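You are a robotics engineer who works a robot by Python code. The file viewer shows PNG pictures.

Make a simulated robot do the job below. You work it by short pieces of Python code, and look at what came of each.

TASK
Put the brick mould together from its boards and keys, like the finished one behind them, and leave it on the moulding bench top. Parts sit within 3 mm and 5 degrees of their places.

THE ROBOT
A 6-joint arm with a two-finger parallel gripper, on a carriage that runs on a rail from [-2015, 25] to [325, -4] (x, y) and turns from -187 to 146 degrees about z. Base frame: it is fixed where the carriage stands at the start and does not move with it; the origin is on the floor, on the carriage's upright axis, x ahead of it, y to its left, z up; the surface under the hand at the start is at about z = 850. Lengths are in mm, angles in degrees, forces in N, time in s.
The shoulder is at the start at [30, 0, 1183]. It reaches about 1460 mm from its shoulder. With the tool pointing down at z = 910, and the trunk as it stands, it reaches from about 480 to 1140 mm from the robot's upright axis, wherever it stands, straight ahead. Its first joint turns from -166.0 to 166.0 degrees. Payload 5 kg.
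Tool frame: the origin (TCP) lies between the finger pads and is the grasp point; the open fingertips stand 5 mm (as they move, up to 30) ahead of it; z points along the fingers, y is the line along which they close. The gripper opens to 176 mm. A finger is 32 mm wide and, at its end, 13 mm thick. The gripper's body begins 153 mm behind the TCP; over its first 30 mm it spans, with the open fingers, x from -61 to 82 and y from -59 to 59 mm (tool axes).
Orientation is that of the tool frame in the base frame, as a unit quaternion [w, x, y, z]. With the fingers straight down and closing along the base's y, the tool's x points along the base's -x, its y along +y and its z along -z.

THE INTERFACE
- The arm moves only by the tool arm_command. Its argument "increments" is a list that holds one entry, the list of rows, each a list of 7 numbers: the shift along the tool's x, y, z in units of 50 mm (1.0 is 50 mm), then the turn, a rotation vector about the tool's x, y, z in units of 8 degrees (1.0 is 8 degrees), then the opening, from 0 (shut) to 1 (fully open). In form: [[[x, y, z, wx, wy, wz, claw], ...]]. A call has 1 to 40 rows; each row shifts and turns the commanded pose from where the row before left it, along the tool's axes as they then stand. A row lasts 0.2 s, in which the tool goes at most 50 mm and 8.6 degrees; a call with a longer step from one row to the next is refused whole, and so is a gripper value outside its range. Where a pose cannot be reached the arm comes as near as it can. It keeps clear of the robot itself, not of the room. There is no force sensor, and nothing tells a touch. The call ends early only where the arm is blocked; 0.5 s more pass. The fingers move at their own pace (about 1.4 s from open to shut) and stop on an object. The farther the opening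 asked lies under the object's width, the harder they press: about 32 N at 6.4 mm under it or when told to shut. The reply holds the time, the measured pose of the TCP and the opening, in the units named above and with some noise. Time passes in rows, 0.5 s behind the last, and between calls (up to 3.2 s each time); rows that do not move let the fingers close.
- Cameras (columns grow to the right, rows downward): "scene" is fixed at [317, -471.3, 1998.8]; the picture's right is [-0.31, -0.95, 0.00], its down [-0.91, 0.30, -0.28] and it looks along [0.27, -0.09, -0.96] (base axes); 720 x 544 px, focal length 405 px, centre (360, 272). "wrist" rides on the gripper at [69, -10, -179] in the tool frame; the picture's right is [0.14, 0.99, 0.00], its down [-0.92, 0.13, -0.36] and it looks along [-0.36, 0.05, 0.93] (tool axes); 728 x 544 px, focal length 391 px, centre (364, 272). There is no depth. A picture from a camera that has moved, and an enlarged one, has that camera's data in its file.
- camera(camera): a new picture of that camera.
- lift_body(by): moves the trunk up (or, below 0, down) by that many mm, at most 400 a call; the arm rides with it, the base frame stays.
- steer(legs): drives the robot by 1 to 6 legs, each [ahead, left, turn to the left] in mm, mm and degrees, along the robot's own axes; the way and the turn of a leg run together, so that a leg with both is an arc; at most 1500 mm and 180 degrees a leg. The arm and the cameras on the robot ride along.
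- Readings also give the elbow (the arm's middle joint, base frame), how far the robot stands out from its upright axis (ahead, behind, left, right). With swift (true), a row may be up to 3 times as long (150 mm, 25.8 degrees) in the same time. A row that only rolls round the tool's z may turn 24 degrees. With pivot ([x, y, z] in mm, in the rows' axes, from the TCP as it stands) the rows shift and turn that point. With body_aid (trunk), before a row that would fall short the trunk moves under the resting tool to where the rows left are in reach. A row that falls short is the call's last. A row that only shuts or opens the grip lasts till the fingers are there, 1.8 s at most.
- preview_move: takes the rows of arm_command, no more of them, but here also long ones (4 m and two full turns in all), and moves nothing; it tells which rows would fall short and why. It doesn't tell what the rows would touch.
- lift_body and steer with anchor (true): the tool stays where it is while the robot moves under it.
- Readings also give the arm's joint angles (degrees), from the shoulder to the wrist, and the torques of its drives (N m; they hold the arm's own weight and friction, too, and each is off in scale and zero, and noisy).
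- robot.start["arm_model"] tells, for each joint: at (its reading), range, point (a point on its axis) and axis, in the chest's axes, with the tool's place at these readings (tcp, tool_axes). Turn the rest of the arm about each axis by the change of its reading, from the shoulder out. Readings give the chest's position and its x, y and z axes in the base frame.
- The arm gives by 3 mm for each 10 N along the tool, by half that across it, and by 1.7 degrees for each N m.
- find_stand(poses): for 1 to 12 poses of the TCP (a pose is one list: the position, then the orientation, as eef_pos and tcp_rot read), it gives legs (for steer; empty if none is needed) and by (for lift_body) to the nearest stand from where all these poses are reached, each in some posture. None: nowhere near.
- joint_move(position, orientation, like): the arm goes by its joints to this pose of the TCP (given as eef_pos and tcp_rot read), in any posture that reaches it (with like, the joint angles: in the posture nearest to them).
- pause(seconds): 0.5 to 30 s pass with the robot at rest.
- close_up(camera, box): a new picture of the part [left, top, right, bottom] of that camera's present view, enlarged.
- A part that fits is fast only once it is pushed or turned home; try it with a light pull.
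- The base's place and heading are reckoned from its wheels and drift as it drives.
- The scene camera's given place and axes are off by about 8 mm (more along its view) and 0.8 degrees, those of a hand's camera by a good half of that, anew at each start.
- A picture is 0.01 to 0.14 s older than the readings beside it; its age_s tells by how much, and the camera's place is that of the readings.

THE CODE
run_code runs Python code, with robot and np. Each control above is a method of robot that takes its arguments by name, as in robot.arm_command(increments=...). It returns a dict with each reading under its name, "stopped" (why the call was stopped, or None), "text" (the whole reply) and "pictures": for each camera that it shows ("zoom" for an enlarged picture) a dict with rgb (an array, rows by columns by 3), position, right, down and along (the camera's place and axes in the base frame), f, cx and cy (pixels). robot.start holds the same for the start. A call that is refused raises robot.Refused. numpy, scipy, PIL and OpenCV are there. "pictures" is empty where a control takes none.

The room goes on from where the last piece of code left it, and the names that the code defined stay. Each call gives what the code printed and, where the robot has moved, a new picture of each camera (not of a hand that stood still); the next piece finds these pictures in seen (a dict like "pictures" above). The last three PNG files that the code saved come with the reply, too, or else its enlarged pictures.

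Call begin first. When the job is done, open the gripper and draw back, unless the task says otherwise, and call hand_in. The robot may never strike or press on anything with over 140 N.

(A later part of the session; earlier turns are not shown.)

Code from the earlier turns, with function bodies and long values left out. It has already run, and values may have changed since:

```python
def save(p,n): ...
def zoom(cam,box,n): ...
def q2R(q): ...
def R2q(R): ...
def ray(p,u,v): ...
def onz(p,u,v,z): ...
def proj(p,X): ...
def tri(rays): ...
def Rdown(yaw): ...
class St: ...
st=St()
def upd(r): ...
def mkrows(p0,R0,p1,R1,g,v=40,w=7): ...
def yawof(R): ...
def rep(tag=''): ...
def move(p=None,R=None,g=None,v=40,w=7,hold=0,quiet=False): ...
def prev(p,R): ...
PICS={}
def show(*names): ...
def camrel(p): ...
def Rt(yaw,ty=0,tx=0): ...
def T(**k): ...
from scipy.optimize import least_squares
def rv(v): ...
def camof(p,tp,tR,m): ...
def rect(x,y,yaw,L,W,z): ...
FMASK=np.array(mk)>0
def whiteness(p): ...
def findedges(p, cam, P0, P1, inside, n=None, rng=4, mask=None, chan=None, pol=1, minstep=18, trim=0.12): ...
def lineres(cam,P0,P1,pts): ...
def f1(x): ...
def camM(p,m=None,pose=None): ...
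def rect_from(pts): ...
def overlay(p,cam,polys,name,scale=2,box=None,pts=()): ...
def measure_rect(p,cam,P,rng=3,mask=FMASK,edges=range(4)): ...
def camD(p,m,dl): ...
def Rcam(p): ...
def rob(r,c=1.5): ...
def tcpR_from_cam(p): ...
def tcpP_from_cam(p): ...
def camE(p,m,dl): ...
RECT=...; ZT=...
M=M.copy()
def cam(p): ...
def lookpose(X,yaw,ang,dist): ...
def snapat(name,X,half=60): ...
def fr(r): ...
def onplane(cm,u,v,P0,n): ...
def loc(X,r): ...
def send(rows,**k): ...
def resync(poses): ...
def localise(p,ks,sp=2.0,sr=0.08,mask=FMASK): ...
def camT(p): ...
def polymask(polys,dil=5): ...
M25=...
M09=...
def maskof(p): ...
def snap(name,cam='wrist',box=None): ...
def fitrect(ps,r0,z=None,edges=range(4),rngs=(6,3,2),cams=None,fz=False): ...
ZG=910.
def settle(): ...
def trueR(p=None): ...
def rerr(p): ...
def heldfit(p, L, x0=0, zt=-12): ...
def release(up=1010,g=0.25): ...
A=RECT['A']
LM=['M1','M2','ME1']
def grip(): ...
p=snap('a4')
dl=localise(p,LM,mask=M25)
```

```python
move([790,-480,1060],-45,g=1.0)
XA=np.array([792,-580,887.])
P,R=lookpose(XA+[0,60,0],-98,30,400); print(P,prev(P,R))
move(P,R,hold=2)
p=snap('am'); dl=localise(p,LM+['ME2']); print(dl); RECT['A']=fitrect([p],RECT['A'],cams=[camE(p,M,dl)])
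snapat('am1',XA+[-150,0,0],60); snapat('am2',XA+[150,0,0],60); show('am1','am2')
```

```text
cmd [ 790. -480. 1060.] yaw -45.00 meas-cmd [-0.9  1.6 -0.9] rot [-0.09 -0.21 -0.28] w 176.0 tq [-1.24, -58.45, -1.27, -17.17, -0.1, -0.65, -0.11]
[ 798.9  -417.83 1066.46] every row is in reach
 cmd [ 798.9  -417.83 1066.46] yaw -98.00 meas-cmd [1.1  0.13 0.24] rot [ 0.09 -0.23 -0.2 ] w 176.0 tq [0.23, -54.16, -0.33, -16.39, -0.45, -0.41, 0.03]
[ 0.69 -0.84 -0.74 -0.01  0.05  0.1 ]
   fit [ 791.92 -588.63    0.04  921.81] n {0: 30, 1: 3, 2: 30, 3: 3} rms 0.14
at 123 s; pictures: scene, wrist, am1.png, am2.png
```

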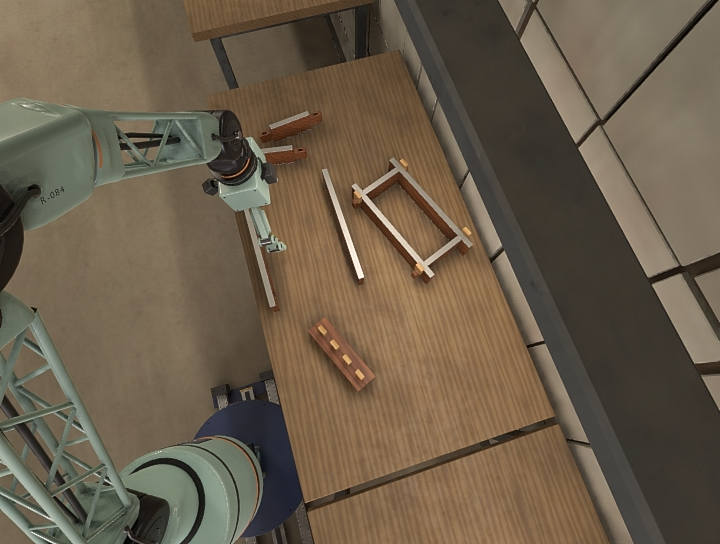

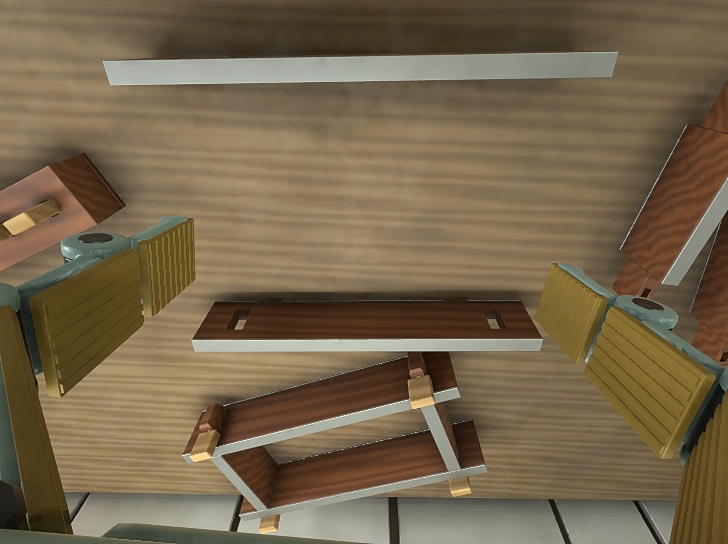

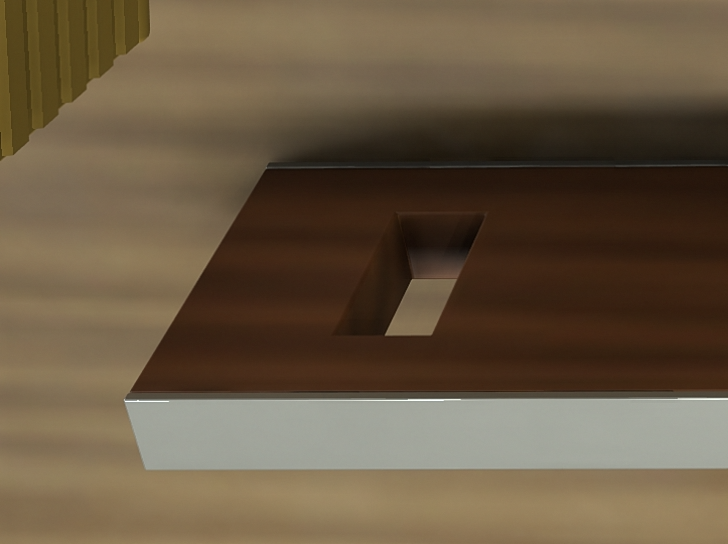

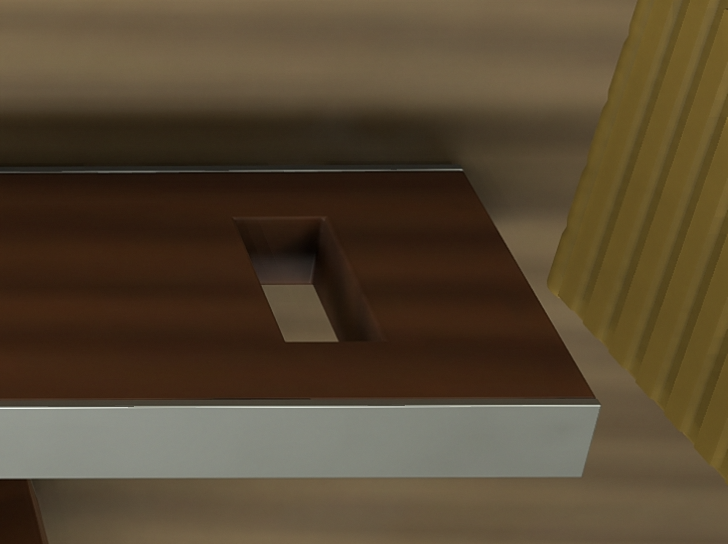

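```python
c,a,b=fr(RECT['A'])
for n,uvs,bk in [('am1',[(397,212),(488,212),(432,335),(333,335),(269,163),(124,401)],[(413,279),(385,335)]),('am2',[(233,217),(326,217),(386,342),(285,342),(462,166),(600,406)],[(313,284),(339,342)])]:
    cm=camE(PICS[n],M,dl)
    for uv in uvs: print(n,uv,loc(onplane(cm,*uv,c+b*8,b),RECT['A']))
    for uv in bk: print(n,'back',uv,loc(onplane(cm,*uv,c-b*8,b),RECT['A']))
RECT['B']=fitrect([p],RECT['B'],cams=[camE(p,M,dl)])
E=RECT['E2']; E[2]-=180; RECT['E1'][2]-=180
move([950,-440,1060],-99,g=0.25)
move([E[0],E[1],1000],E[2],hold=1)
p=snap('e0'); En=fitrect([p],E); print(E)
```

```text
am1 (397, 212) [-149.11    8.    867.4 ]
am1 (488, 212) [-131.63    8.    867.57]
am1 (432, 335) [-131.65    8.    904.77]
am1 (333, 335) [-149.32    8.    904.64]
am1 (269, 163) [-179.56    8.    850.58]
am1 (124, 401) [-179.52    8.    922.33]
am1 back (413, 279) [-148.97   -8.    867.23]
am1 back (385, 335) [-149.17   -8.    884.5 ]
am2 (233, 217) [131.78   8.   867.83]
am2 (326, 217) [149.03   8.   868.  ]
am2 (386, 342) [149.     8.   905.33]
am2 (285, 342) [131.63   8.   905.21]
am2 (462, 166) [179.7    8.   851.36]
am2 (600, 406) [179.26   8.   922.59]
am2 back (313, 284) [149.15  -8.   867.44]
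am2 back (339, 342) [149.09  -8.   885.1 ]
   fit [ 789.88 -335.31   -0.09  921.81] n {0: 30, 1: 3, 2: 30, 3: 3} rms 0.18
 cmd [ 950. -440. 1060.] yaw -99.00 meas-cmd [ 0.4 -0.7  0.9] rot [0.23 0.8  0.08] w 44.2 tq [-0.89, -66.03, 0.0, -20.05, -0.22, 0.31, 0.07]
 cmd [1084.76 -452.64 1000.  ] yaw -99.65 meas-cmd [ 0.34  1.04 -0.7 ] rot [ 0.16 -0.01  0.25] w 43.9 tq [0.1, -79.12, 0.02, -19.73, -0.06, -0.55, -0.02]
   fit [1084.7  -453.7   -99.46  921.81] n {0: 18, 1: 3, 2: 18, 3: 3} rms 0.15
[1084.76 -452.64  -99.65  130.     16.  ]
at 126 s; pictures: scene, wrist
```

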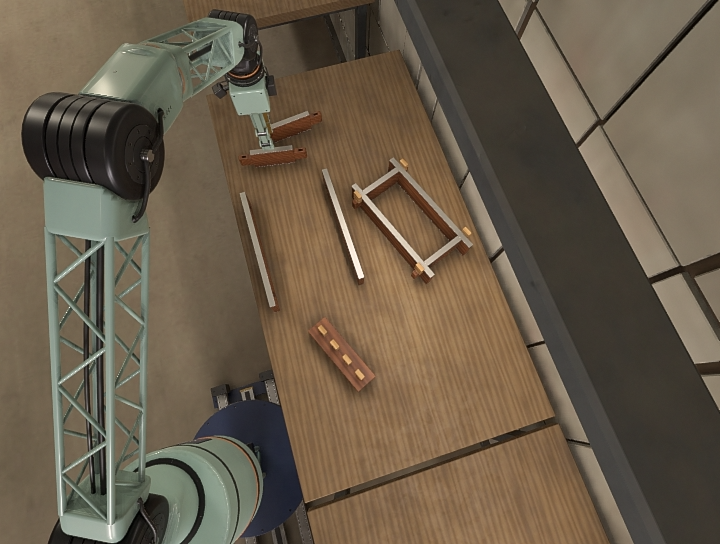

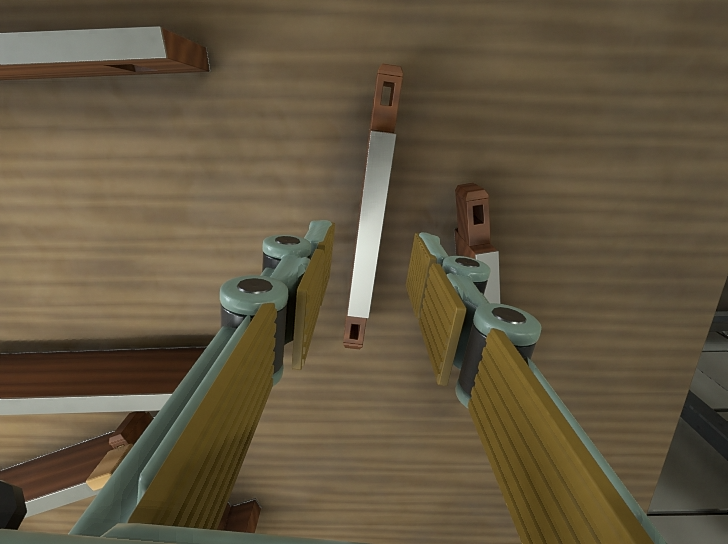

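```python
move([En[0],En[1],ZG+1],En[2],v=20,hold=1)
p=snap('e1'); heldfit(p,130)
grip()
move(st.cp+[0,0,15],v=8,quiet=True); move([st.cp[0],st.cp[1],1010],v=25,quiet=True)
p=snap('e2'); hx,_=heldfit(p,130)
move([651.4,-462,1010],-90,v=30,hold=1)
p=snap('e3'); hx,HP=heldfit(p,130); dl=localise(p,['A','B']+LM,mask=M09); print(dl,rerr(p))
overlay(p,camE(p,M,dl),[rect(*RECT[k],ZT) for k in ('A','B','M1','M2')],'o.png',scale=1)
```

```text
cmd [1084.7 -453.7  911. ] yaw -99.46 meas-cmd [ 0.3  1.  -2.4] rot [ 0.16 -0.01  0.05] w 43.9 tq [-0.52, -82.71, -0.77, -19.06, -0.08, -0.65, 0.11]
   held [  0.99  -0.92   0.06 -12.21  -0.03] {0: 26, 1: 3, 2: 26, 3: 3}
 cmd [1084.7 -453.7  911. ] yaw -99.46 meas-cmd [ 1.2 -0.4 -1.5] rot [ 0.16 -0.01  0.05] w 16.2 tq [-0.61, -81.0, -1.75, -19.73, -0.21, -0.34, 0.01]
   held [  1.01   0.56   0.12 -12.14  -0.04] {0: 7, 1: 3, 2: 11, 3: 3}
 cmd [ 651.4 -462.  1010. ] yaw -90.00 meas-cmd [-0.4  0.2 -2. ] rot [ 0.41  0.08 -0.  ] w 16.2 tq [0.18, -52.5, -0.12, -13.87, 0.15, -0.61, 0.04]
   held [  0.9    0.63   0.07 -12.    -0.03] {0: 7, 1: 3, 2: 13, 3: 3}
[ 0.06  0.43 -2.01  0.12  0.07 -0.01] [ 0.38  0.14 -0.22]
at 135 s; pictures: scene, wrist, o.png
```

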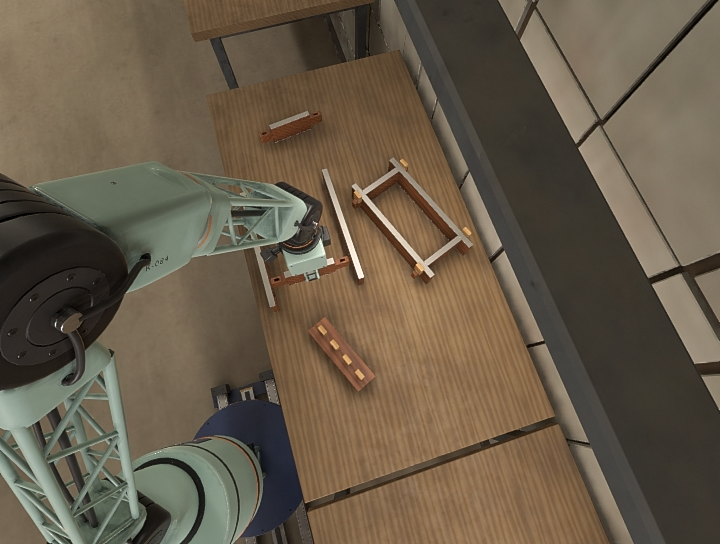

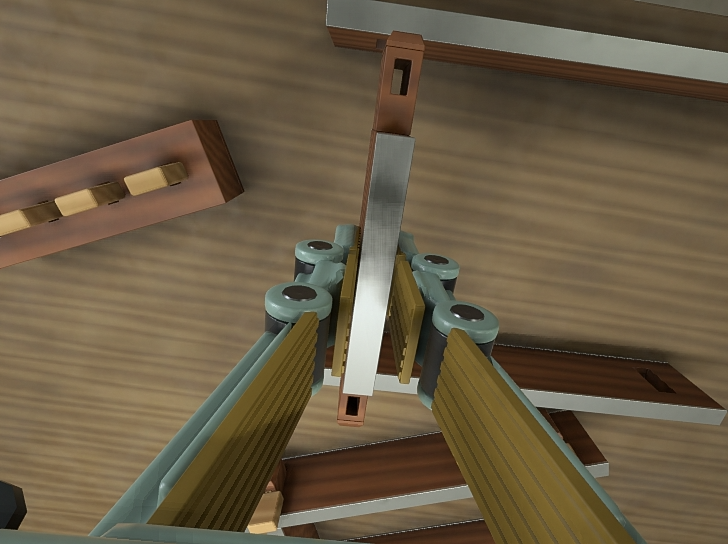

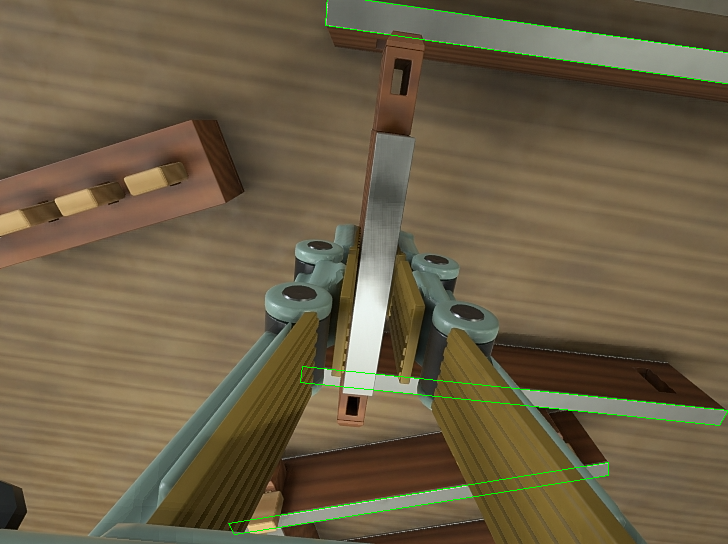

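```python
def truepose(p,ks,mask):
    dl=localise(p,ks,mask=mask); return p['cp']+dl[:3],rv(dl[3:])@tcpR_from_cam(p),dl
def heldworld(p,L,ks):
    hx,HP=heldfit(p,L); tp,tR,dl=truepose(p,ks,M09); Wd=HP@tR.T+tp; c=Wd.mean(0); ax=Wd[1]-Wd[0]
    print('   world',c,'yaw %.2f'%(np.degrees(np.arctan2(-ax[1],-ax[0]))),'dz ends %.2f'%ax[2],'dl',dl); return c,np.degrees(np.arctan2(-ax[1],-ax[0])),ax[2]
move([651.0,-463,935],Rt(-90,0),v=20,quiet=True); move([651.0,-463,914],v=6,hold=1)
p=snap('e4'); c,yw,dz=heldworld(p,130,['A','B']+LM)
```

```text
cmd [ 651. -463.  914.] yaw -90.00 meas-cmd [ 0.6 -1.4 -1.4] rot [ 0.16 -0.16 -0.24] w 16.2 tq [0.25, -58.57, -0.34, -11.28, -0.11, -0.43, -0.04]
   held [  0.75   0.67   0.05 -11.91  -0.01] {0: 7, 1: 3, 2: 15, 3: 3}
   world [ 651.68 -463.08  924.55] yaw -90.37 dz ends 0.59 dl [-0.   -0.78 -1.36  0.    0.06  0.04]
at 137 s; pictures: scene, wrist
```

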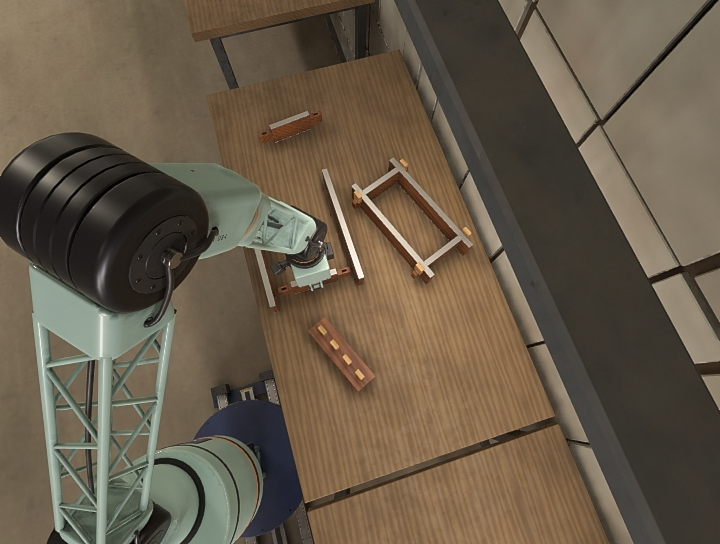

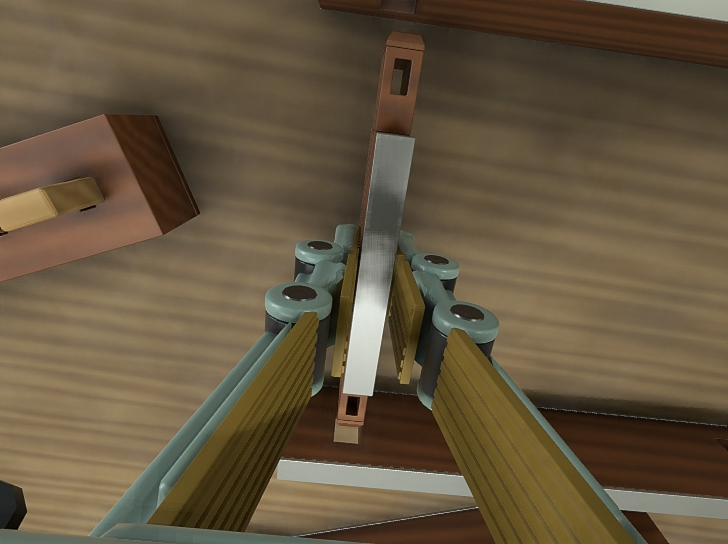

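```python
move([650.8,-462.5,912.5],-89.65,v=2,hold=1)
p=snap('e5'); c,yw,dz=heldworld(p,130,['A','B']+LM)
move(st.cp+[0,0,921.6-c[2]],v=1,hold=1)
p=snap('e6'); c,yw,dz=heldworld(p,130,['A','B']+LM)
release(up=1000)
p=snap('e7'); dl=localise(p,['A','B']+LM,mask=M25); RECT['E2']=fitrect([p],[651.5,-462,-90,130,16],cams=[camE(p,M,dl)])
E=RECT['E1']
move([900,-480,1020],-86,quiet=True); move([E[0],E[1],1000],E[2],hold=1)
p=snap('f0'); En=fitrect([p],E); print(E)
```

```text
cmd [ 650.8 -462.5  912.5] yaw -89.65 meas-cmd [ 2.  -1.   0.3] rot [ 0.24 -0.08 -0.03] w 16.2 tq [-0.13, -56.9, -1.95, -10.23, 0.08, -0.43, 0.08]
   held [  0.76   0.67   0.05 -11.92  -0.01] {0: 7, 1: 3, 2: 15, 3: 3}
   world [ 651.47 -462.18  923.36] yaw -89.85 dz ends 0.89 dl [-0.01 -0.36 -1.06 -0.02 -0.   -0.03]
 cmd [ 650.8  -462.5   910.74] yaw -89.65 meas-cmd [-1.2   0.2  -0.64] rot [ 0.24 -0.08 -0.03] w 16.2 tq [0.03, -55.57, -1.61, -9.16, -0.25, -0.4, -0.1]
   held [  0.78   0.63   0.06 -11.95  -0.01] {0: 7, 1: 3, 2: 15, 3: 3}
   world [ 651.43 -461.48  921.97] yaw -89.85 dz ends 0.50 dl [ 0.    0.28 -0.72  0.01  0.04  0.01]
   fit [ 650.88 -461.52  -89.82  921.81] n {0: 18, 1: 3, 2: 18, 3: 3} rms 0.17
 cmd [1173.32 -534.52 1000.  ] yaw -83.25 meas-cmd [-2.42  2.02 -2.1 ] rot [ 0.39  0.27 -0.26] w 43.7 tq [0.17, -90.71, -1.24, -22.58, -0.11, -0.36, -0.03]
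   fit [1174.56 -536.44  -83.13  921.81] n {0: 18, 1: 3, 2: 18, 3: 3} rms 0.21
[1173.32 -534.52  -83.25  130.     16.  ]
at 147 s; pictures: scene, wrist
```

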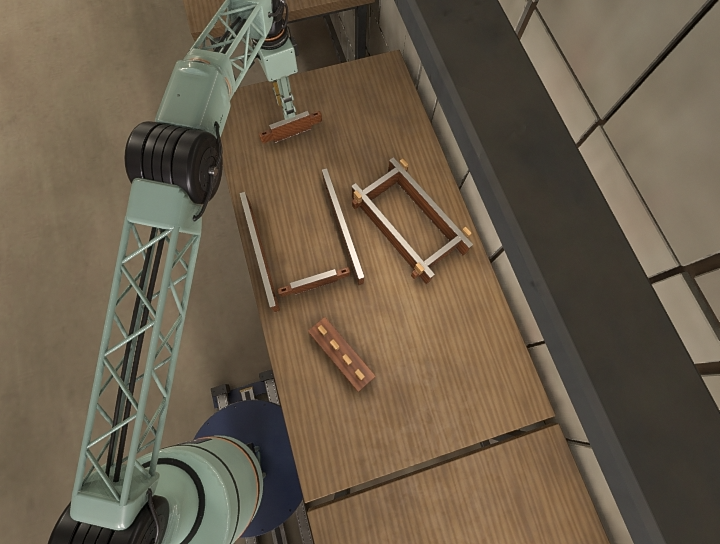

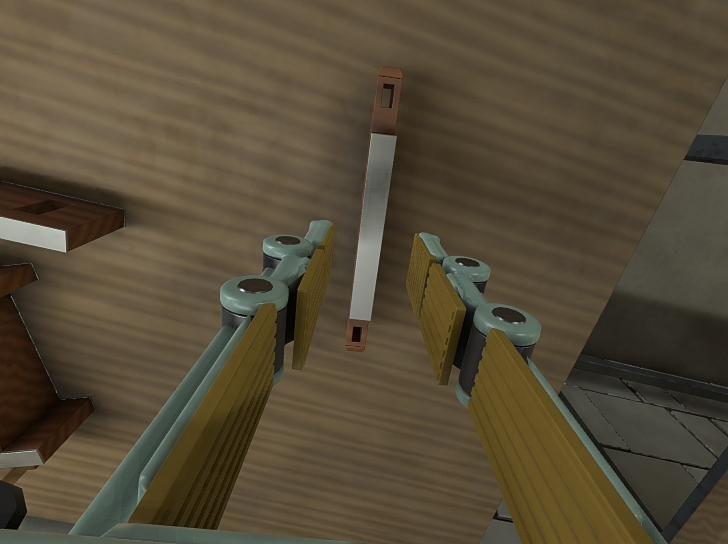

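```python
print(prev([En[0],En[1],ZG+2],En[2]))
move([En[0],En[1],ZG+2],En[2],v=20,hold=1)
p=snap('f1'); hx,_=heldfit(p,130)
if abs(hx[1])>0.8: move(st.cp+st.cR[:,1]*(hx[1]-0.4),hold=1)
grip()
move(st.cp+[0,0,15],v=8,quiet=True); move([st.cp[0],st.cp[1],1010],v=25,quiet=True)
p=snap('f2'); hx,_=heldfit(p,130)
move([931.8,-462.5,1010],-89.8,v=30,hold=1)
p=snap('f3'); c,yw,dz=heldworld(p,130,['A','B','E2']+LM)
assert abs(c[1]+462)<4 and abs(c[0]-932)<4
move([931.5,-462.5,935],v=20,quiet=True); move([931.5,-462.5,915],v=6,hold=1)
p=snap('f4'); c,yw,dz=heldworld(p,130,['A','B','E2']+LM)
```

```text
every row is in reach
 cmd [1174.56 -536.44  912.  ] yaw -83.13 meas-cmd [-1.36  0.24  0.2 ] rot [-0.24 -0.1  -0.06] w 43.7 tq [-0.75, -90.11, -0.33, -22.11, -0.2, -0.38, 0.03]
   held [  2.6   -1.17   0.1  -11.08   0.06] {0: 26, 1: 3, 2: 26, 3: 3}
 cmd [1173.   -536.63  912.  ] yaw -83.13 meas-cmd [-0.2  -0.97 -0.5 ] rot [-0.24 -0.1   0.1 ] w 43.7 tq [-0.91, -90.06, 0.74, -22.27, 0.04, -0.62, 0.09]
 cmd [1173.   -536.63  912.  ] yaw -83.13 meas-cmd [-0.2  -0.87 -0.6 ] rot [-0.24 -0.1  -0.06] w 16.0 tq [-0.27, -91.58, -0.89, -22.02, -0.06, -0.64, 0.06]
   held [  2.91   0.04   0.21 -11.34   0.04] {0: 7, 1: 3, 2: 14, 3: 3}
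 cmd [ 931.8 -462.5 1010. ] yaw -89.80 meas-cmd [ 0.4  0.5 -0.1] rot [-0.08  0.08  0.12] w 16.0 tq [-1.04, -71.32, 0.29, -17.76, -0.06, -0.46, 0.03]
   held [  2.92   0.05   0.25 -11.76   0.03] {0: 7, 1: 3, 2: 8, 3: 2}
   world [ 932.95 -460.04 1021.7 ] yaw -89.92 dz ends 0.23 dl [ 1.09 -0.45 -0.07  0.03  0.05  0.01]
 cmd [ 931.5 -462.5  915. ] yaw -89.80 meas-cmd [ 1.   0.3 -0.5] rot [-0.16 -0.    0.12] w 16.0 tq [0.14, -73.44, -0.22, -17.03, -0.1, -0.41, -0.23]
   held [  2.84   0.07   0.19 -11.68   0.03] {0: 7, 1: 3, 2: 15, 3: 2}
   world [ 932.11 -459.81  926.3 ] yaw -89.78 dz ends 0.03 dl [ 0.59 -0.15 -0.38  0.01  0.04  0.04]
at 157 s; pictures: scene, wrist
```

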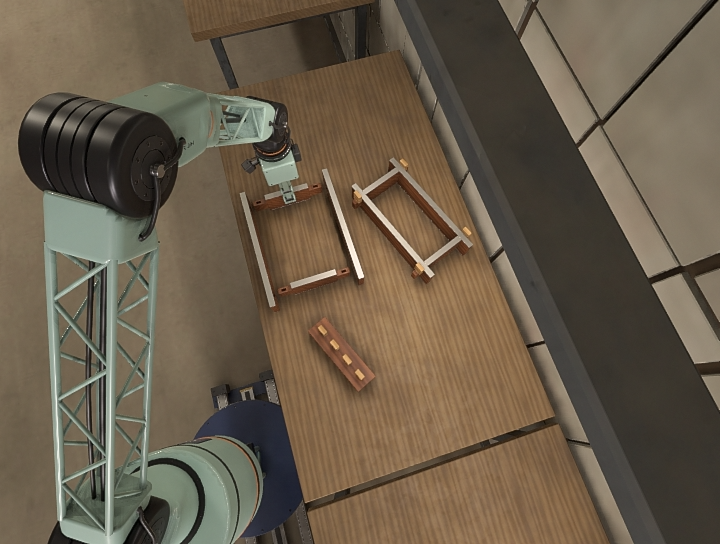

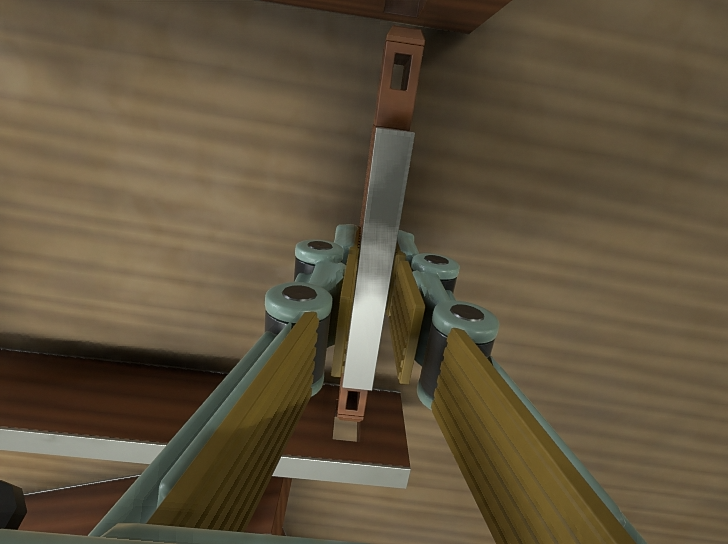

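```python
move(st.cp+[0,-1.3,-3],v=1.5,hold=1)
p=snap('f5'); c,yw,dz=heldworld(p,130,['A','B','E2']+LM)
move(st.cp+[0,0,921.6-c[2]],v=1,hold=1)
p=snap('f6'); c,yw,dz=heldworld(p,130,['A','B','E2']+LM)
release(up=1000)
RECT['E1']=np.array([c[0],c[1],yw,130,16])
def survey(ks,poses,lm=None):
    lm=lm or LM+['ME2']; ps=[]
    for P,R in poses:
        move(P,R,g=1.0,hold=2,quiet=True); ps.append(snap(f'sv{len(PICS)}'))
    RR={k:RECT[k].copy() for k in ks}; DD=[np.zeros(6) for p in ps]
    for rng in (5,3,2):
        ms=[]
        for i,p in enumerate(ps):
            cm=camE(p,M,DD[i])
            for k in ks+lm:
                r=RR.get(k,RECT[k]); ed=(0,2) if (k.startswith('ME') or (k[0]=='E' and ASSEMBLED)) else range(4)
                ms+=[(i,k,e,pts) for e,pts in measure_rect(p,cm,rect(*r,ZT),rng=rng,mask=FMASK,edges=ed)]
        x0=np.concatenate([RR[k][:3] for k in ks]+DD)
        def un(x): return {k:np.r_[x[3*j:3*j+3],RECT[k][3:]] for j,k in enumerate(ks)},list(x[3*len(ks):].reshape(-1,6))
        def f(x):
            R_,D_=un(x); cs=[camE(p,M,d) for p,d in zip(ps,D_)]; PP={k:rect(*R_.get(k,RECT[k]),ZT) for k in ks+lm}
            return np.concatenate([rob(lineres(cs[i],PP[k][e],PP[k][(e+1)%4],pts)/0.3) for i,k,e,pts in ms]+[np.r_[d[:3]/2,d[3:]/0.08] for d in D_]+[(R_[k][:3]-RECT[k][:3])/10 for k in ks])
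        RR,DD=un(least_squares(f,x0,method='lm').x)
    for k in ks: RECT[k]=RR[k]; print(k,RR[k])
    print(np.array(DD))
    overlay(ps[-1],camE(ps[-1],M,DD[-1]),[rect(*RECT[k],ZT) for k in ks+lm],'o.png',scale=2)
ASSEMBLED=False
survey(['A','B','E1','E2'],[([800,-470,1100],Rt(-90,10)),([800,-500,1120],Rt(0,10))])
```

```text
cmd [ 931.5 -463.8  912. ] yaw -89.80 meas-cmd [ 0.7 -0.7 -0.6] rot [-0.16 -0.    0.12] w 16.0 tq [-0.51, -72.54, -1.77, -16.11, -0.03, -0.76, -0.03]
   held [  2.85   0.07   0.19 -11.69   0.03] {0: 7, 1: 3, 2: 15, 3: 2}
   world [ 932.53 -461.09  922.69] yaw -89.85 dz ends -0.16 dl [ 0.98 -0.16 -0.99  0.01  0.05  0.05]
 cmd [ 931.5  -463.8   910.91] yaw -89.80 meas-cmd [0.5  0.2  0.89] rot [-0.16 -0.    0.12] w 16.0 tq [0.28, -71.45, 0.6, -15.98, -0.38, -0.61, 0.38]
   held [  2.86   0.08   0.19 -11.69   0.03] {0: 7, 1: 3, 2: 15, 3: 2}
   world [ 931.93 -461.57  923.19] yaw -89.81 dz ends -0.15 dl [ 0.38 -0.65  0.6  -0.    0.03  0.03]
A [ 791.78 -588.41    0.    360.     16.  ]
B [ 789.75 -335.11   -0.1   360.     16.  ]
E1 [ 931.96 -461.17  -89.73  130.     16.  ]
E2 [ 650.94 -461.08  -89.8   130.     16.  ]
[[ 2.12 -0.81 -1.05  0.06 -0.11 -0.05]
 [ 0.13 -0.55 -1.34  0.01  0.03 -0.06]]
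at 167 s; pictures: scene, wrist, o.png
```

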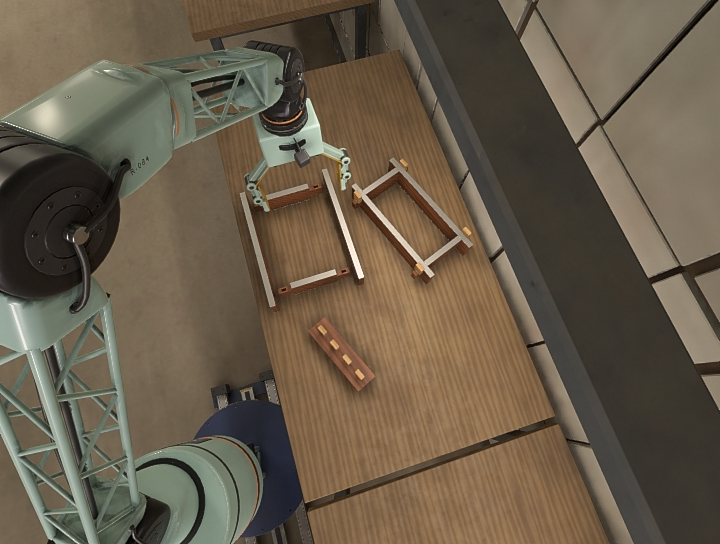

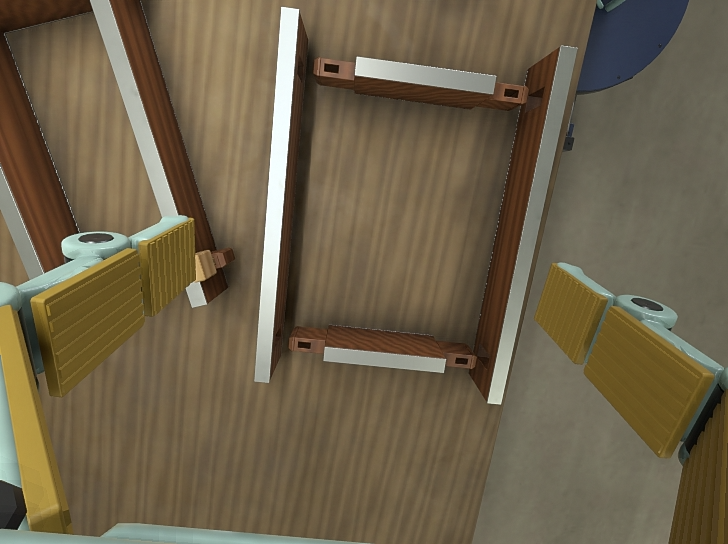

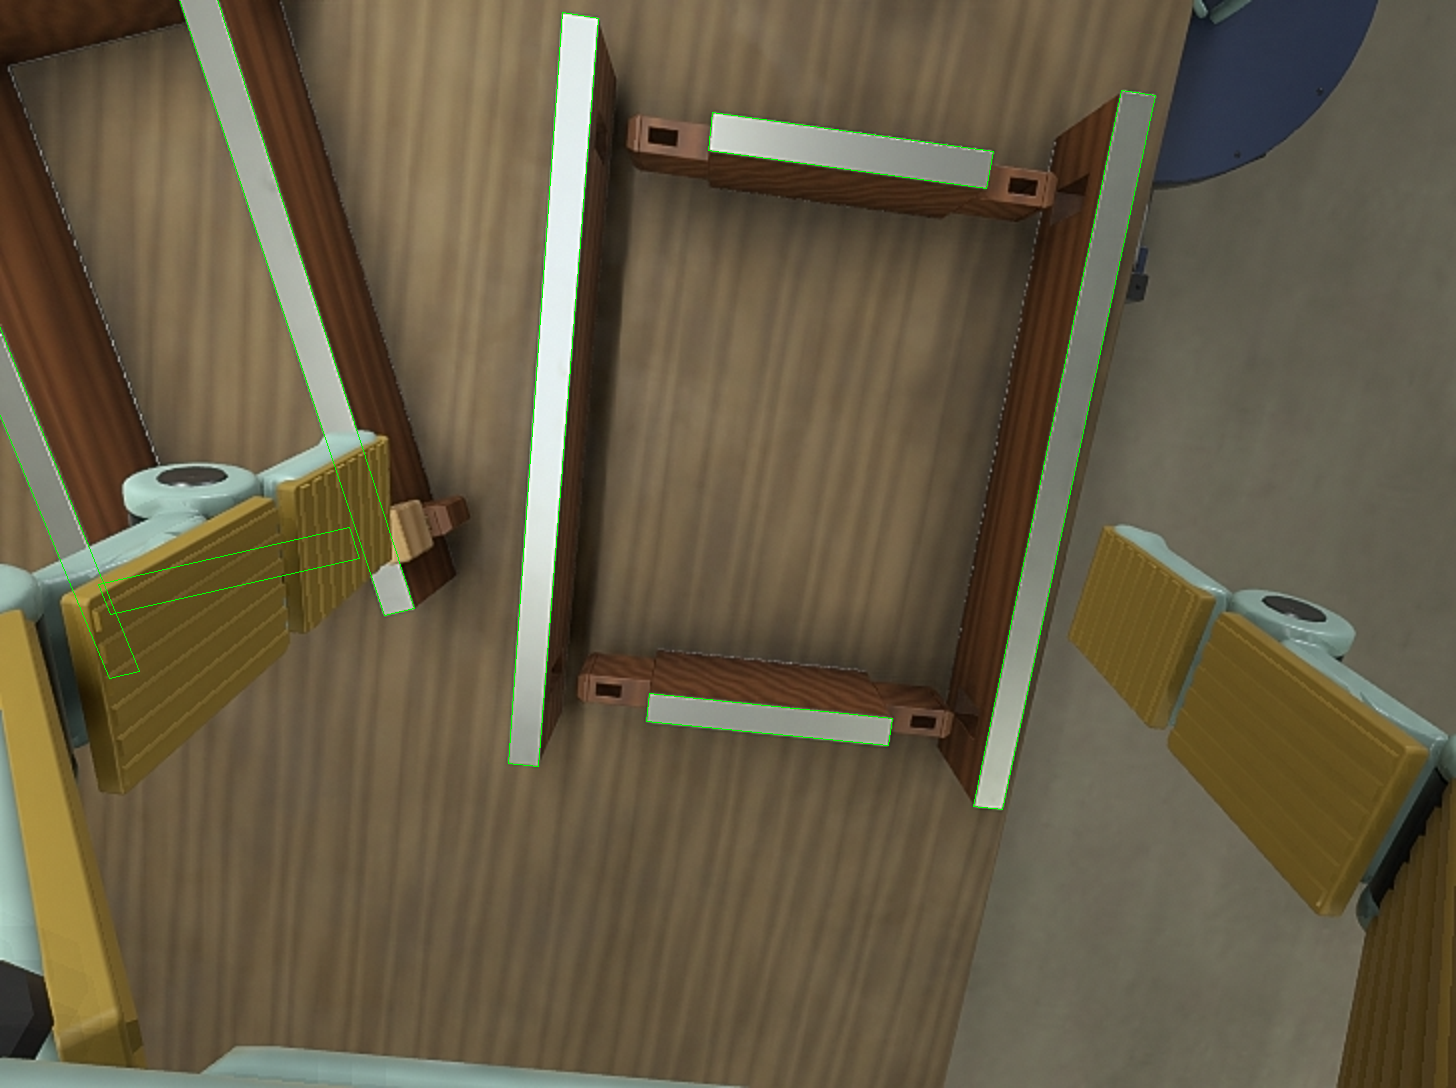

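```python
A=RECT['A']
move([A[0]+12,A[1],1010],0,g=0.25,hold=1)
move([A[0]+12,A[1],916],v=20,hold=1)
p=snap('g1'); hx,HP=heldfit(p,360,x0=12,zt=-6)
if abs(hx[1])>0.7: move(st.cp+st.cR[:,1]*(hx[1]-0.3),hold=1)
grip()
def heldworld(p,L,ks,x0=0,zt=-12):
    hx,HP=heldfit(p,L,x0,zt); tp,tR,dl=truepose(p,ks,M09); Wd=HP@tR.T+tp; c=Wd.mean(0); ax=Wd[1]-Wd[0]
    print('   world',c,'yaw %.2f'%(np.degrees(np.arctan2(-ax[1],-ax[0]))),'dz ends %.2f'%ax[2],'dl',dl,'rerr',rerr(p)); return c,np.degrees(np.arctan2(-ax[1],-ax[0])),ax[2]
p=snap('g2'); c,yw,dz=heldworld(p,360,['B','E1','E2']+LM,12,-6)
move(st.cp+[0,11,-0.3],v=2.5,hold=1)
p=snap('g3'); c,yw,dz=heldworld(p,360,['B','E1','E2']+LM,12,-6)
snapat('g3z',np.array([932,-566,900]),70); show('g3z')
```

```text
cmd [ 803.78 -588.41 1010.  ] yaw -0.00 meas-cmd [-0.78 -1.39  0.  ] rot [ 0.34 -0.11 -0.11] w 44.5 tq [-1.03, -67.95, -1.17, -18.02, 0.14, -0.4, -0.1]
 cmd [ 803.78 -588.41  916.  ] yaw -0.00 meas-cmd [-0.28  0.81 -1.7 ] rot [ 0.23 -0.11 -0.11] w 44.5 tq [-0.6, -70.06, -0.19, -15.39, -0.11, -0.53, -0.01]
   held [10.47  0.46 -0.17 -5.73 -0.02] {0: 23, 2: 24, 3: 1}
 cmd [ 803.78 -588.41  916.  ] yaw -0.00 meas-cmd [-0.38  1.01 -1.4 ] rot [ 0.23 -0.11  0.11] w 15.8 tq [-0.76, -70.36, -0.99, -15.47, 0.04, -0.72, -0.04]
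   held [10.75  0.7  -0.01 -5.76 -0.02] {0: 15, 2: 19, 3: 2}
   world [ 793.18 -587.55  920.94] yaw -0.07 dz ends 0.09 dl [ 0.14  0.14 -0.82 -0.02  0.06 -0.04] rerr [ 0.04 -0.03 -0.04]
 cmd [ 803.78 -577.41  915.7 ] yaw -0.00 meas-cmd [ 0.42 -0.09 -0.6 ] rot [ 0.11 -0.11 -0.11] w 15.8 tq [-0.21, -70.38, -1.88, -15.56, 0.21, -0.3, -0.1]
   held [10.95  0.5   0.04 -5.78 -0.02] {0: 15, 2: 20, 3: 3}
   world [ 793.55 -577.11  920.65] yaw -0.21 dz ends -0.14 dl [ 0.72 -0.24 -0.82 -0.08  0.   -0.01] rerr [ 0.03 -0.01 -0.17]
at 174 s; pictures: scene, wrist, g3z.png
```

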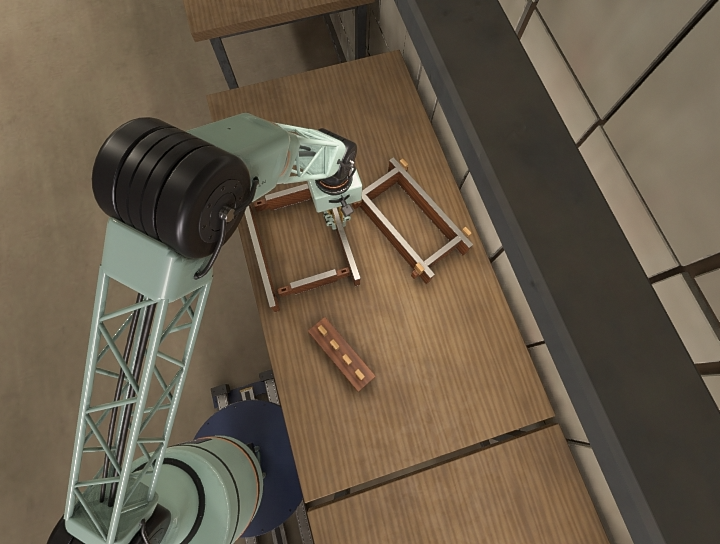

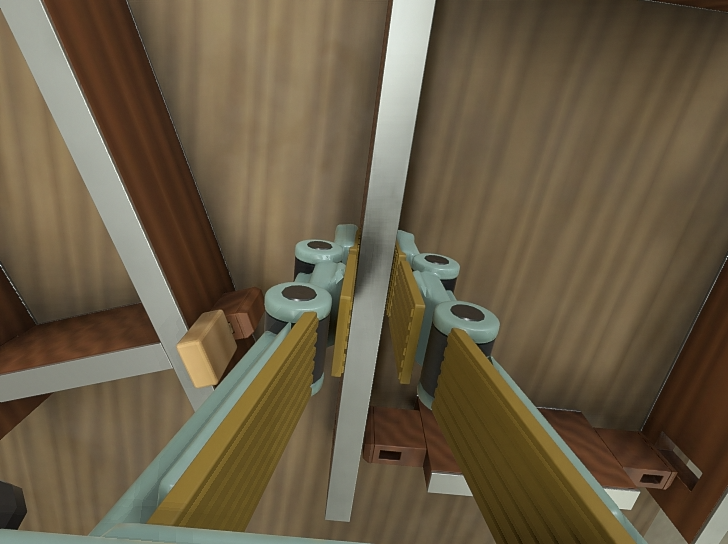

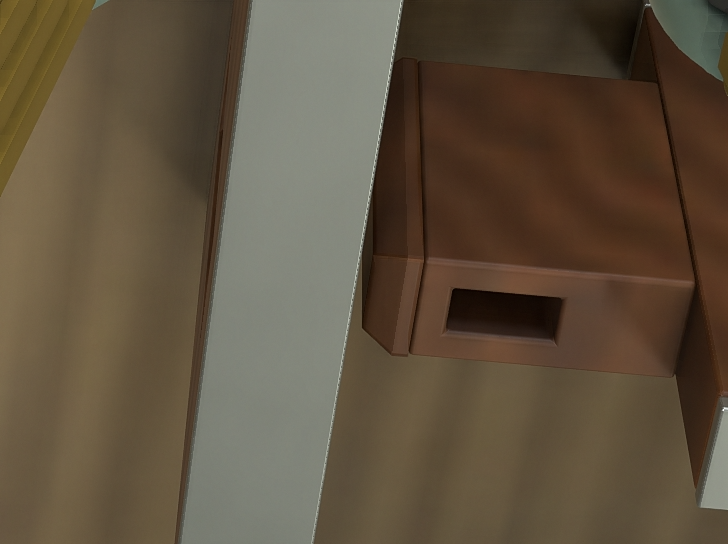

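```python
def chk(name,held,yheld,ks=('E1',),lm=('B','M1','M2','ME1')):
    p=snap(name); dl=localise(p,list(lm),mask=M09); cm=camE(p,M,dl); print(' dl',dl,'rerr',rerr(p))
    r=RECT[held].copy(); r[1]=yheld; out={held:fitrect([p],r,cams=[cm])}
    for k in ks: out[k]=fitrect([p],RECT[k],cams=[cm],rngs=(4,3,2))
    return out
o=chk('g4','A',st.cp[1])
s0=snap('s0','scene',[230,170,390,320])
move(st.cp+[0,12,0],0.1,v=1.5,hold=1)
o=chk('g5','A',st.cp[1])
s1=snap('s1','scene',[230,170,390,320]); show('s0','s1')
```

```text
dl [ 0.8  -0.19 -0.75 -0.09  0.03 -0.05] rerr [ 0.03 -0.01 -0.17]
   fit [ 792.16 -577.15   -0.25  921.81] n {0: 15, 1: 3, 2: 20, 3: 0} rms 0.22
   fit [ 932.22 -461.11  -89.78  921.81] n {0: 4, 1: 3, 2: 4, 3: 3} rms 0.28
 cmd [ 803.78 -565.41  915.7 ] yaw 0.10 meas-cmd [ 0.02  1.01 -0.7 ] rot [ 0.   0.  -0.1] w 15.8 tq [-0.12, -68.57, -1.06, -16.26, 0.26, -0.13, -0.14]
 dl [ 0.03 -0.02 -0.79 -0.02  0.01 -0.05] rerr [-0.04  0.11 -0.16]
   fit [ 791.78 -565.03   -0.11  921.81] n {0: 15, 1: 0, 2: 20, 3: 0} rms 0.23
   fit [ 932.12 -461.02  -90.12  921.81] n {0: 4, 1: 3, 2: 5, 3: 1} rms 0.24
at 176 s; pictures: scene, wrist, s0.png, s1.png
```

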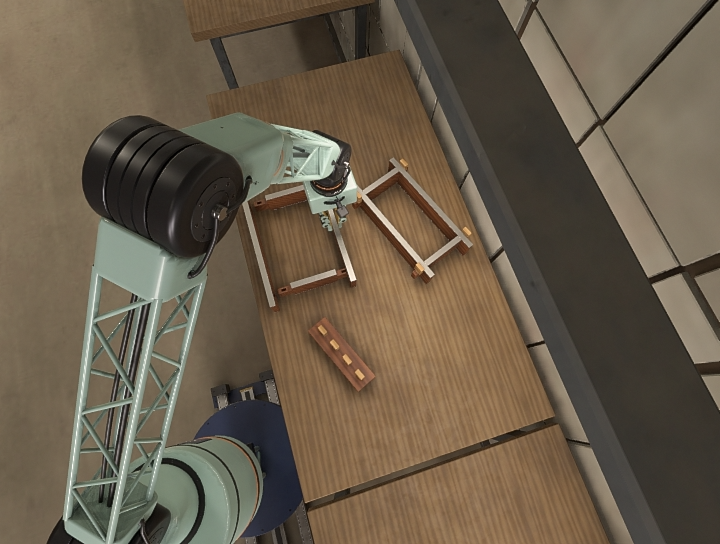

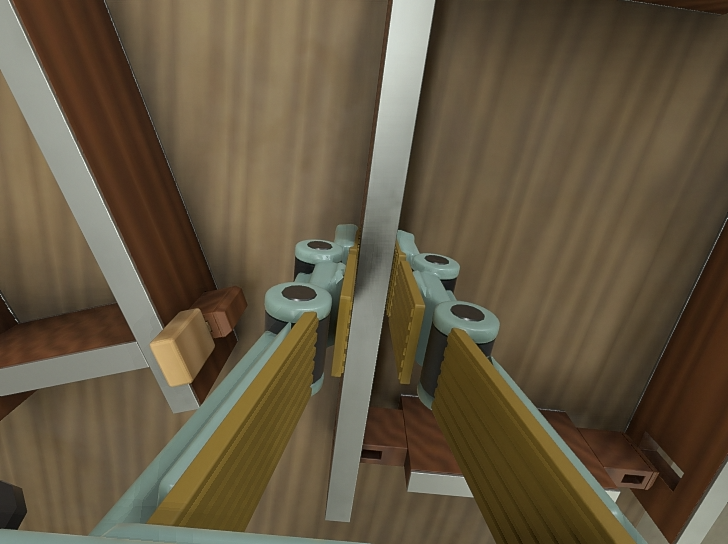

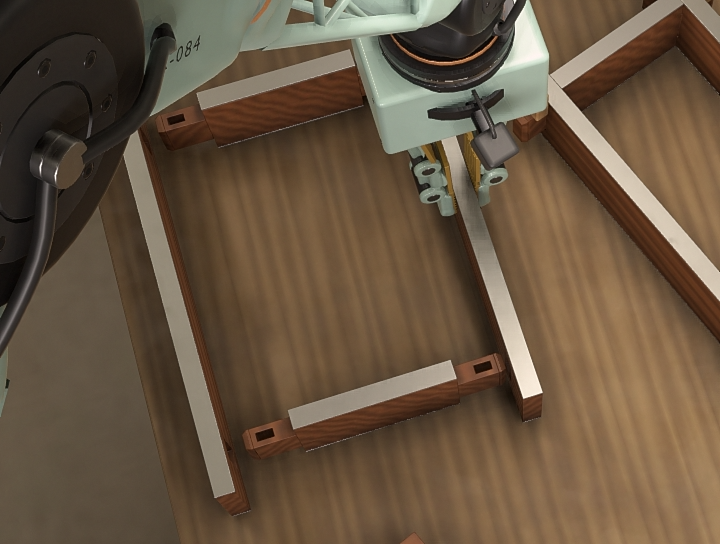

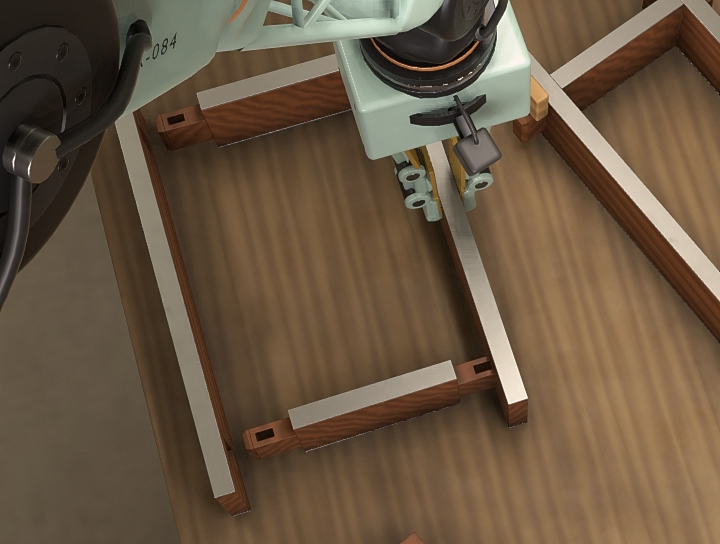

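```python
move(st.cp+[0,16,0],v=2,hold=1)
o=chk('g6','A',st.cp[1])
assert abs(o['E1'][1]+461.1)<2
move(st.cp+[0,17,0],v=2,hold=1)
o=chk('g7','A',st.cp[1])
s1=snap('s1','scene',[230,170,390,320]); snapat('g7z',np.array([932,-535,910]),70); show('s1','g7z')
```

```text
cmd [ 803.78 -549.41  915.7 ] yaw 0.10 meas-cmd [ 0.72 -0.49 -1.6 ] rot [ 0.   0.  -0.1] w 15.8 tq [-1.9, -67.49, -0.84, -16.42, -0.52, -0.01, 0.38]
 dl [ 1.1  -0.64 -1.05  0.02 -0.06 -0.07] rerr [-0.04  0.08 -0.13]
   fit [ 792.27 -549.7    -0.1   921.81] n {0: 15, 1: 2, 2: 20, 3: 0} rms 0.23
   fit [ 932.32 -461.13  -90.08  921.81] n {0: 6, 1: 3, 2: 7, 3: 0} rms 0.18
 cmd [ 803.78 -532.41  915.7 ] yaw 0.10 meas-cmd [ 0.42  0.61 -0.3 ] rot [ 0.   0.  -0.1] w 15.8 tq [-0.42, -68.34, -1.71, -14.94, 0.06, -0.28, -0.03]
 dl [ 0.29  0.17 -1.02  0.06  0.01  0.02] rerr [-0.03 -0.03 -0.23]
   fit [ 791.49 -531.88   -0.12  921.81] n {0: 15, 1: 3, 2: 18, 3: 0} rms 0.23
   fit [ 932.08 -461.17  -90.07  921.81] n {0: 9, 1: 0, 2: 10, 3: 0} rms 0.17
at 180 s; pictures: scene, wrist, s1.png, g7z.png
```

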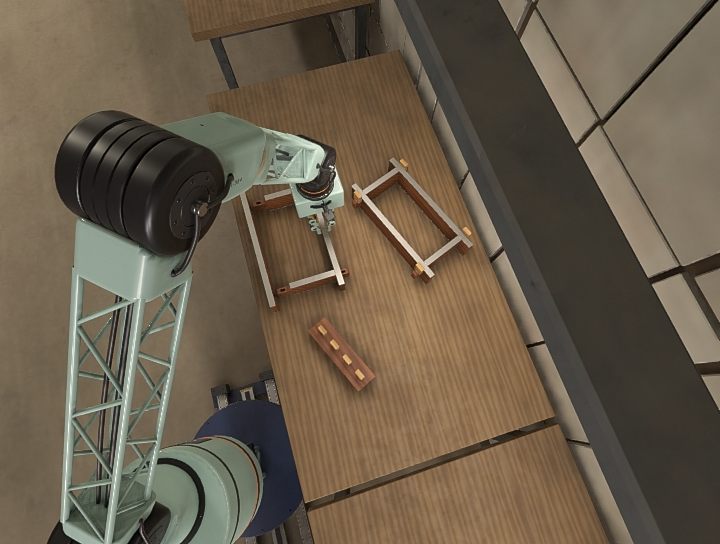

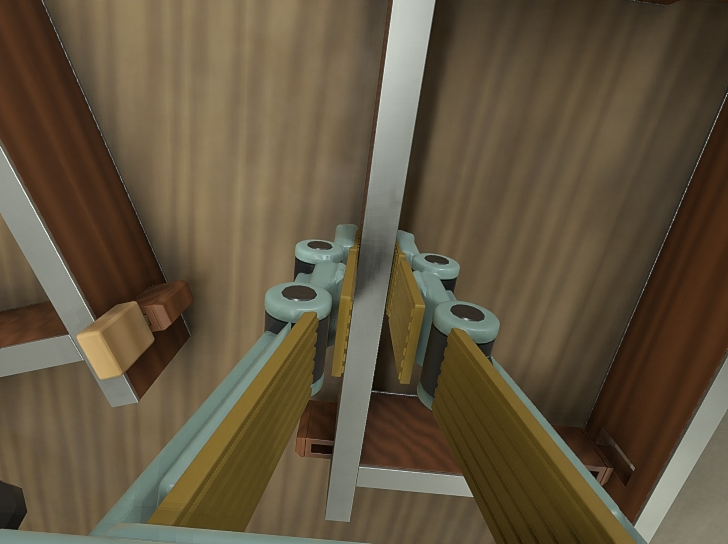

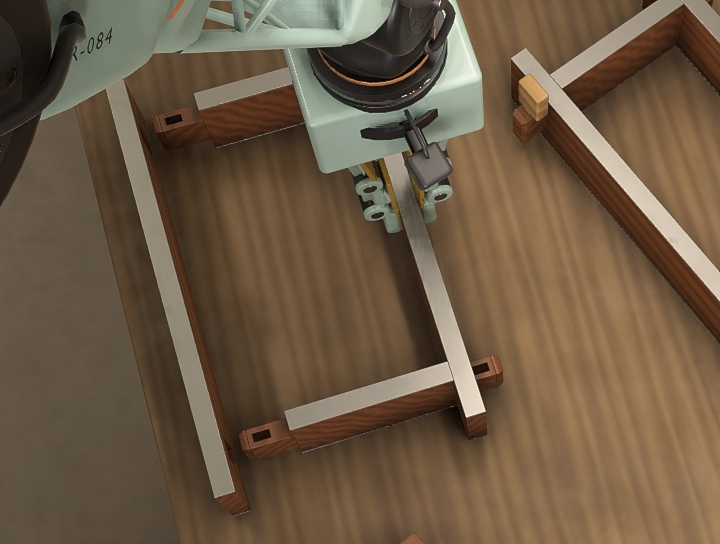

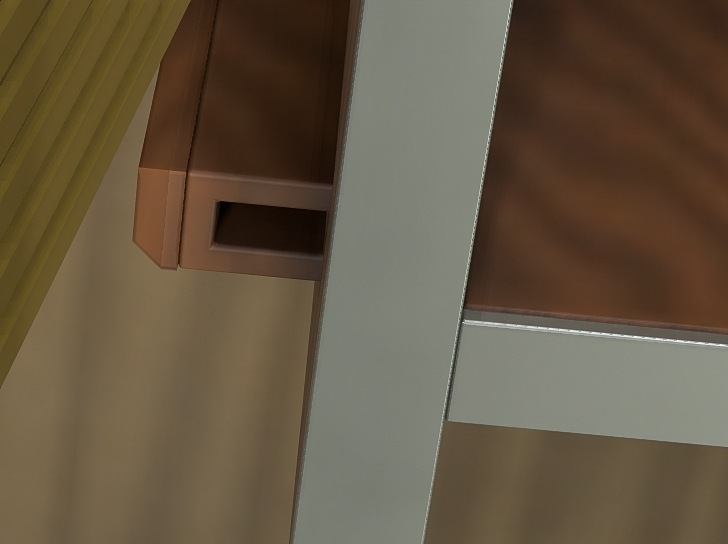

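```python
release(up=1010)
RECT['A']=o['A']; RECT['E1'][1]+=2.3; RECT['E2'][1]+=2.3
survey(['A','B','E1','E2'],[([800,-470,1100],Rt(-90,10)),([800,-480,1120],Rt(0,10))])
for k in ('E1','E2'):
    c,a,b=fr(RECT[k]); print(k,'tip B side',c-a*105,'shoulder A side',c+a*65)
```

```text
A [ 791.39 -531.65   -0.15  360.     16.  ]
B [ 789.83 -335.25   -0.09  360.     16.  ]
E1 [ 931.88 -459.36  -90.03  130.     16.  ]
E2 [ 650.86 -458.69  -90.16  130.     16.  ]
[[ 0.54 -0.18 -1.03 -0.03 -0.04  0.04]
 [-0.28 -0.44 -1.47 -0.04  0.06 -0.04]]
E1 tip B side [ 931.93 -354.36    0.  ] shoulder A side [ 931.85 -524.36    0.  ]
E2 tip B side [ 651.14 -353.69    0.  ] shoulder A side [ 650.68 -523.69    0.  ]
at 190 s; pictures: scene, wrist, o.png
```

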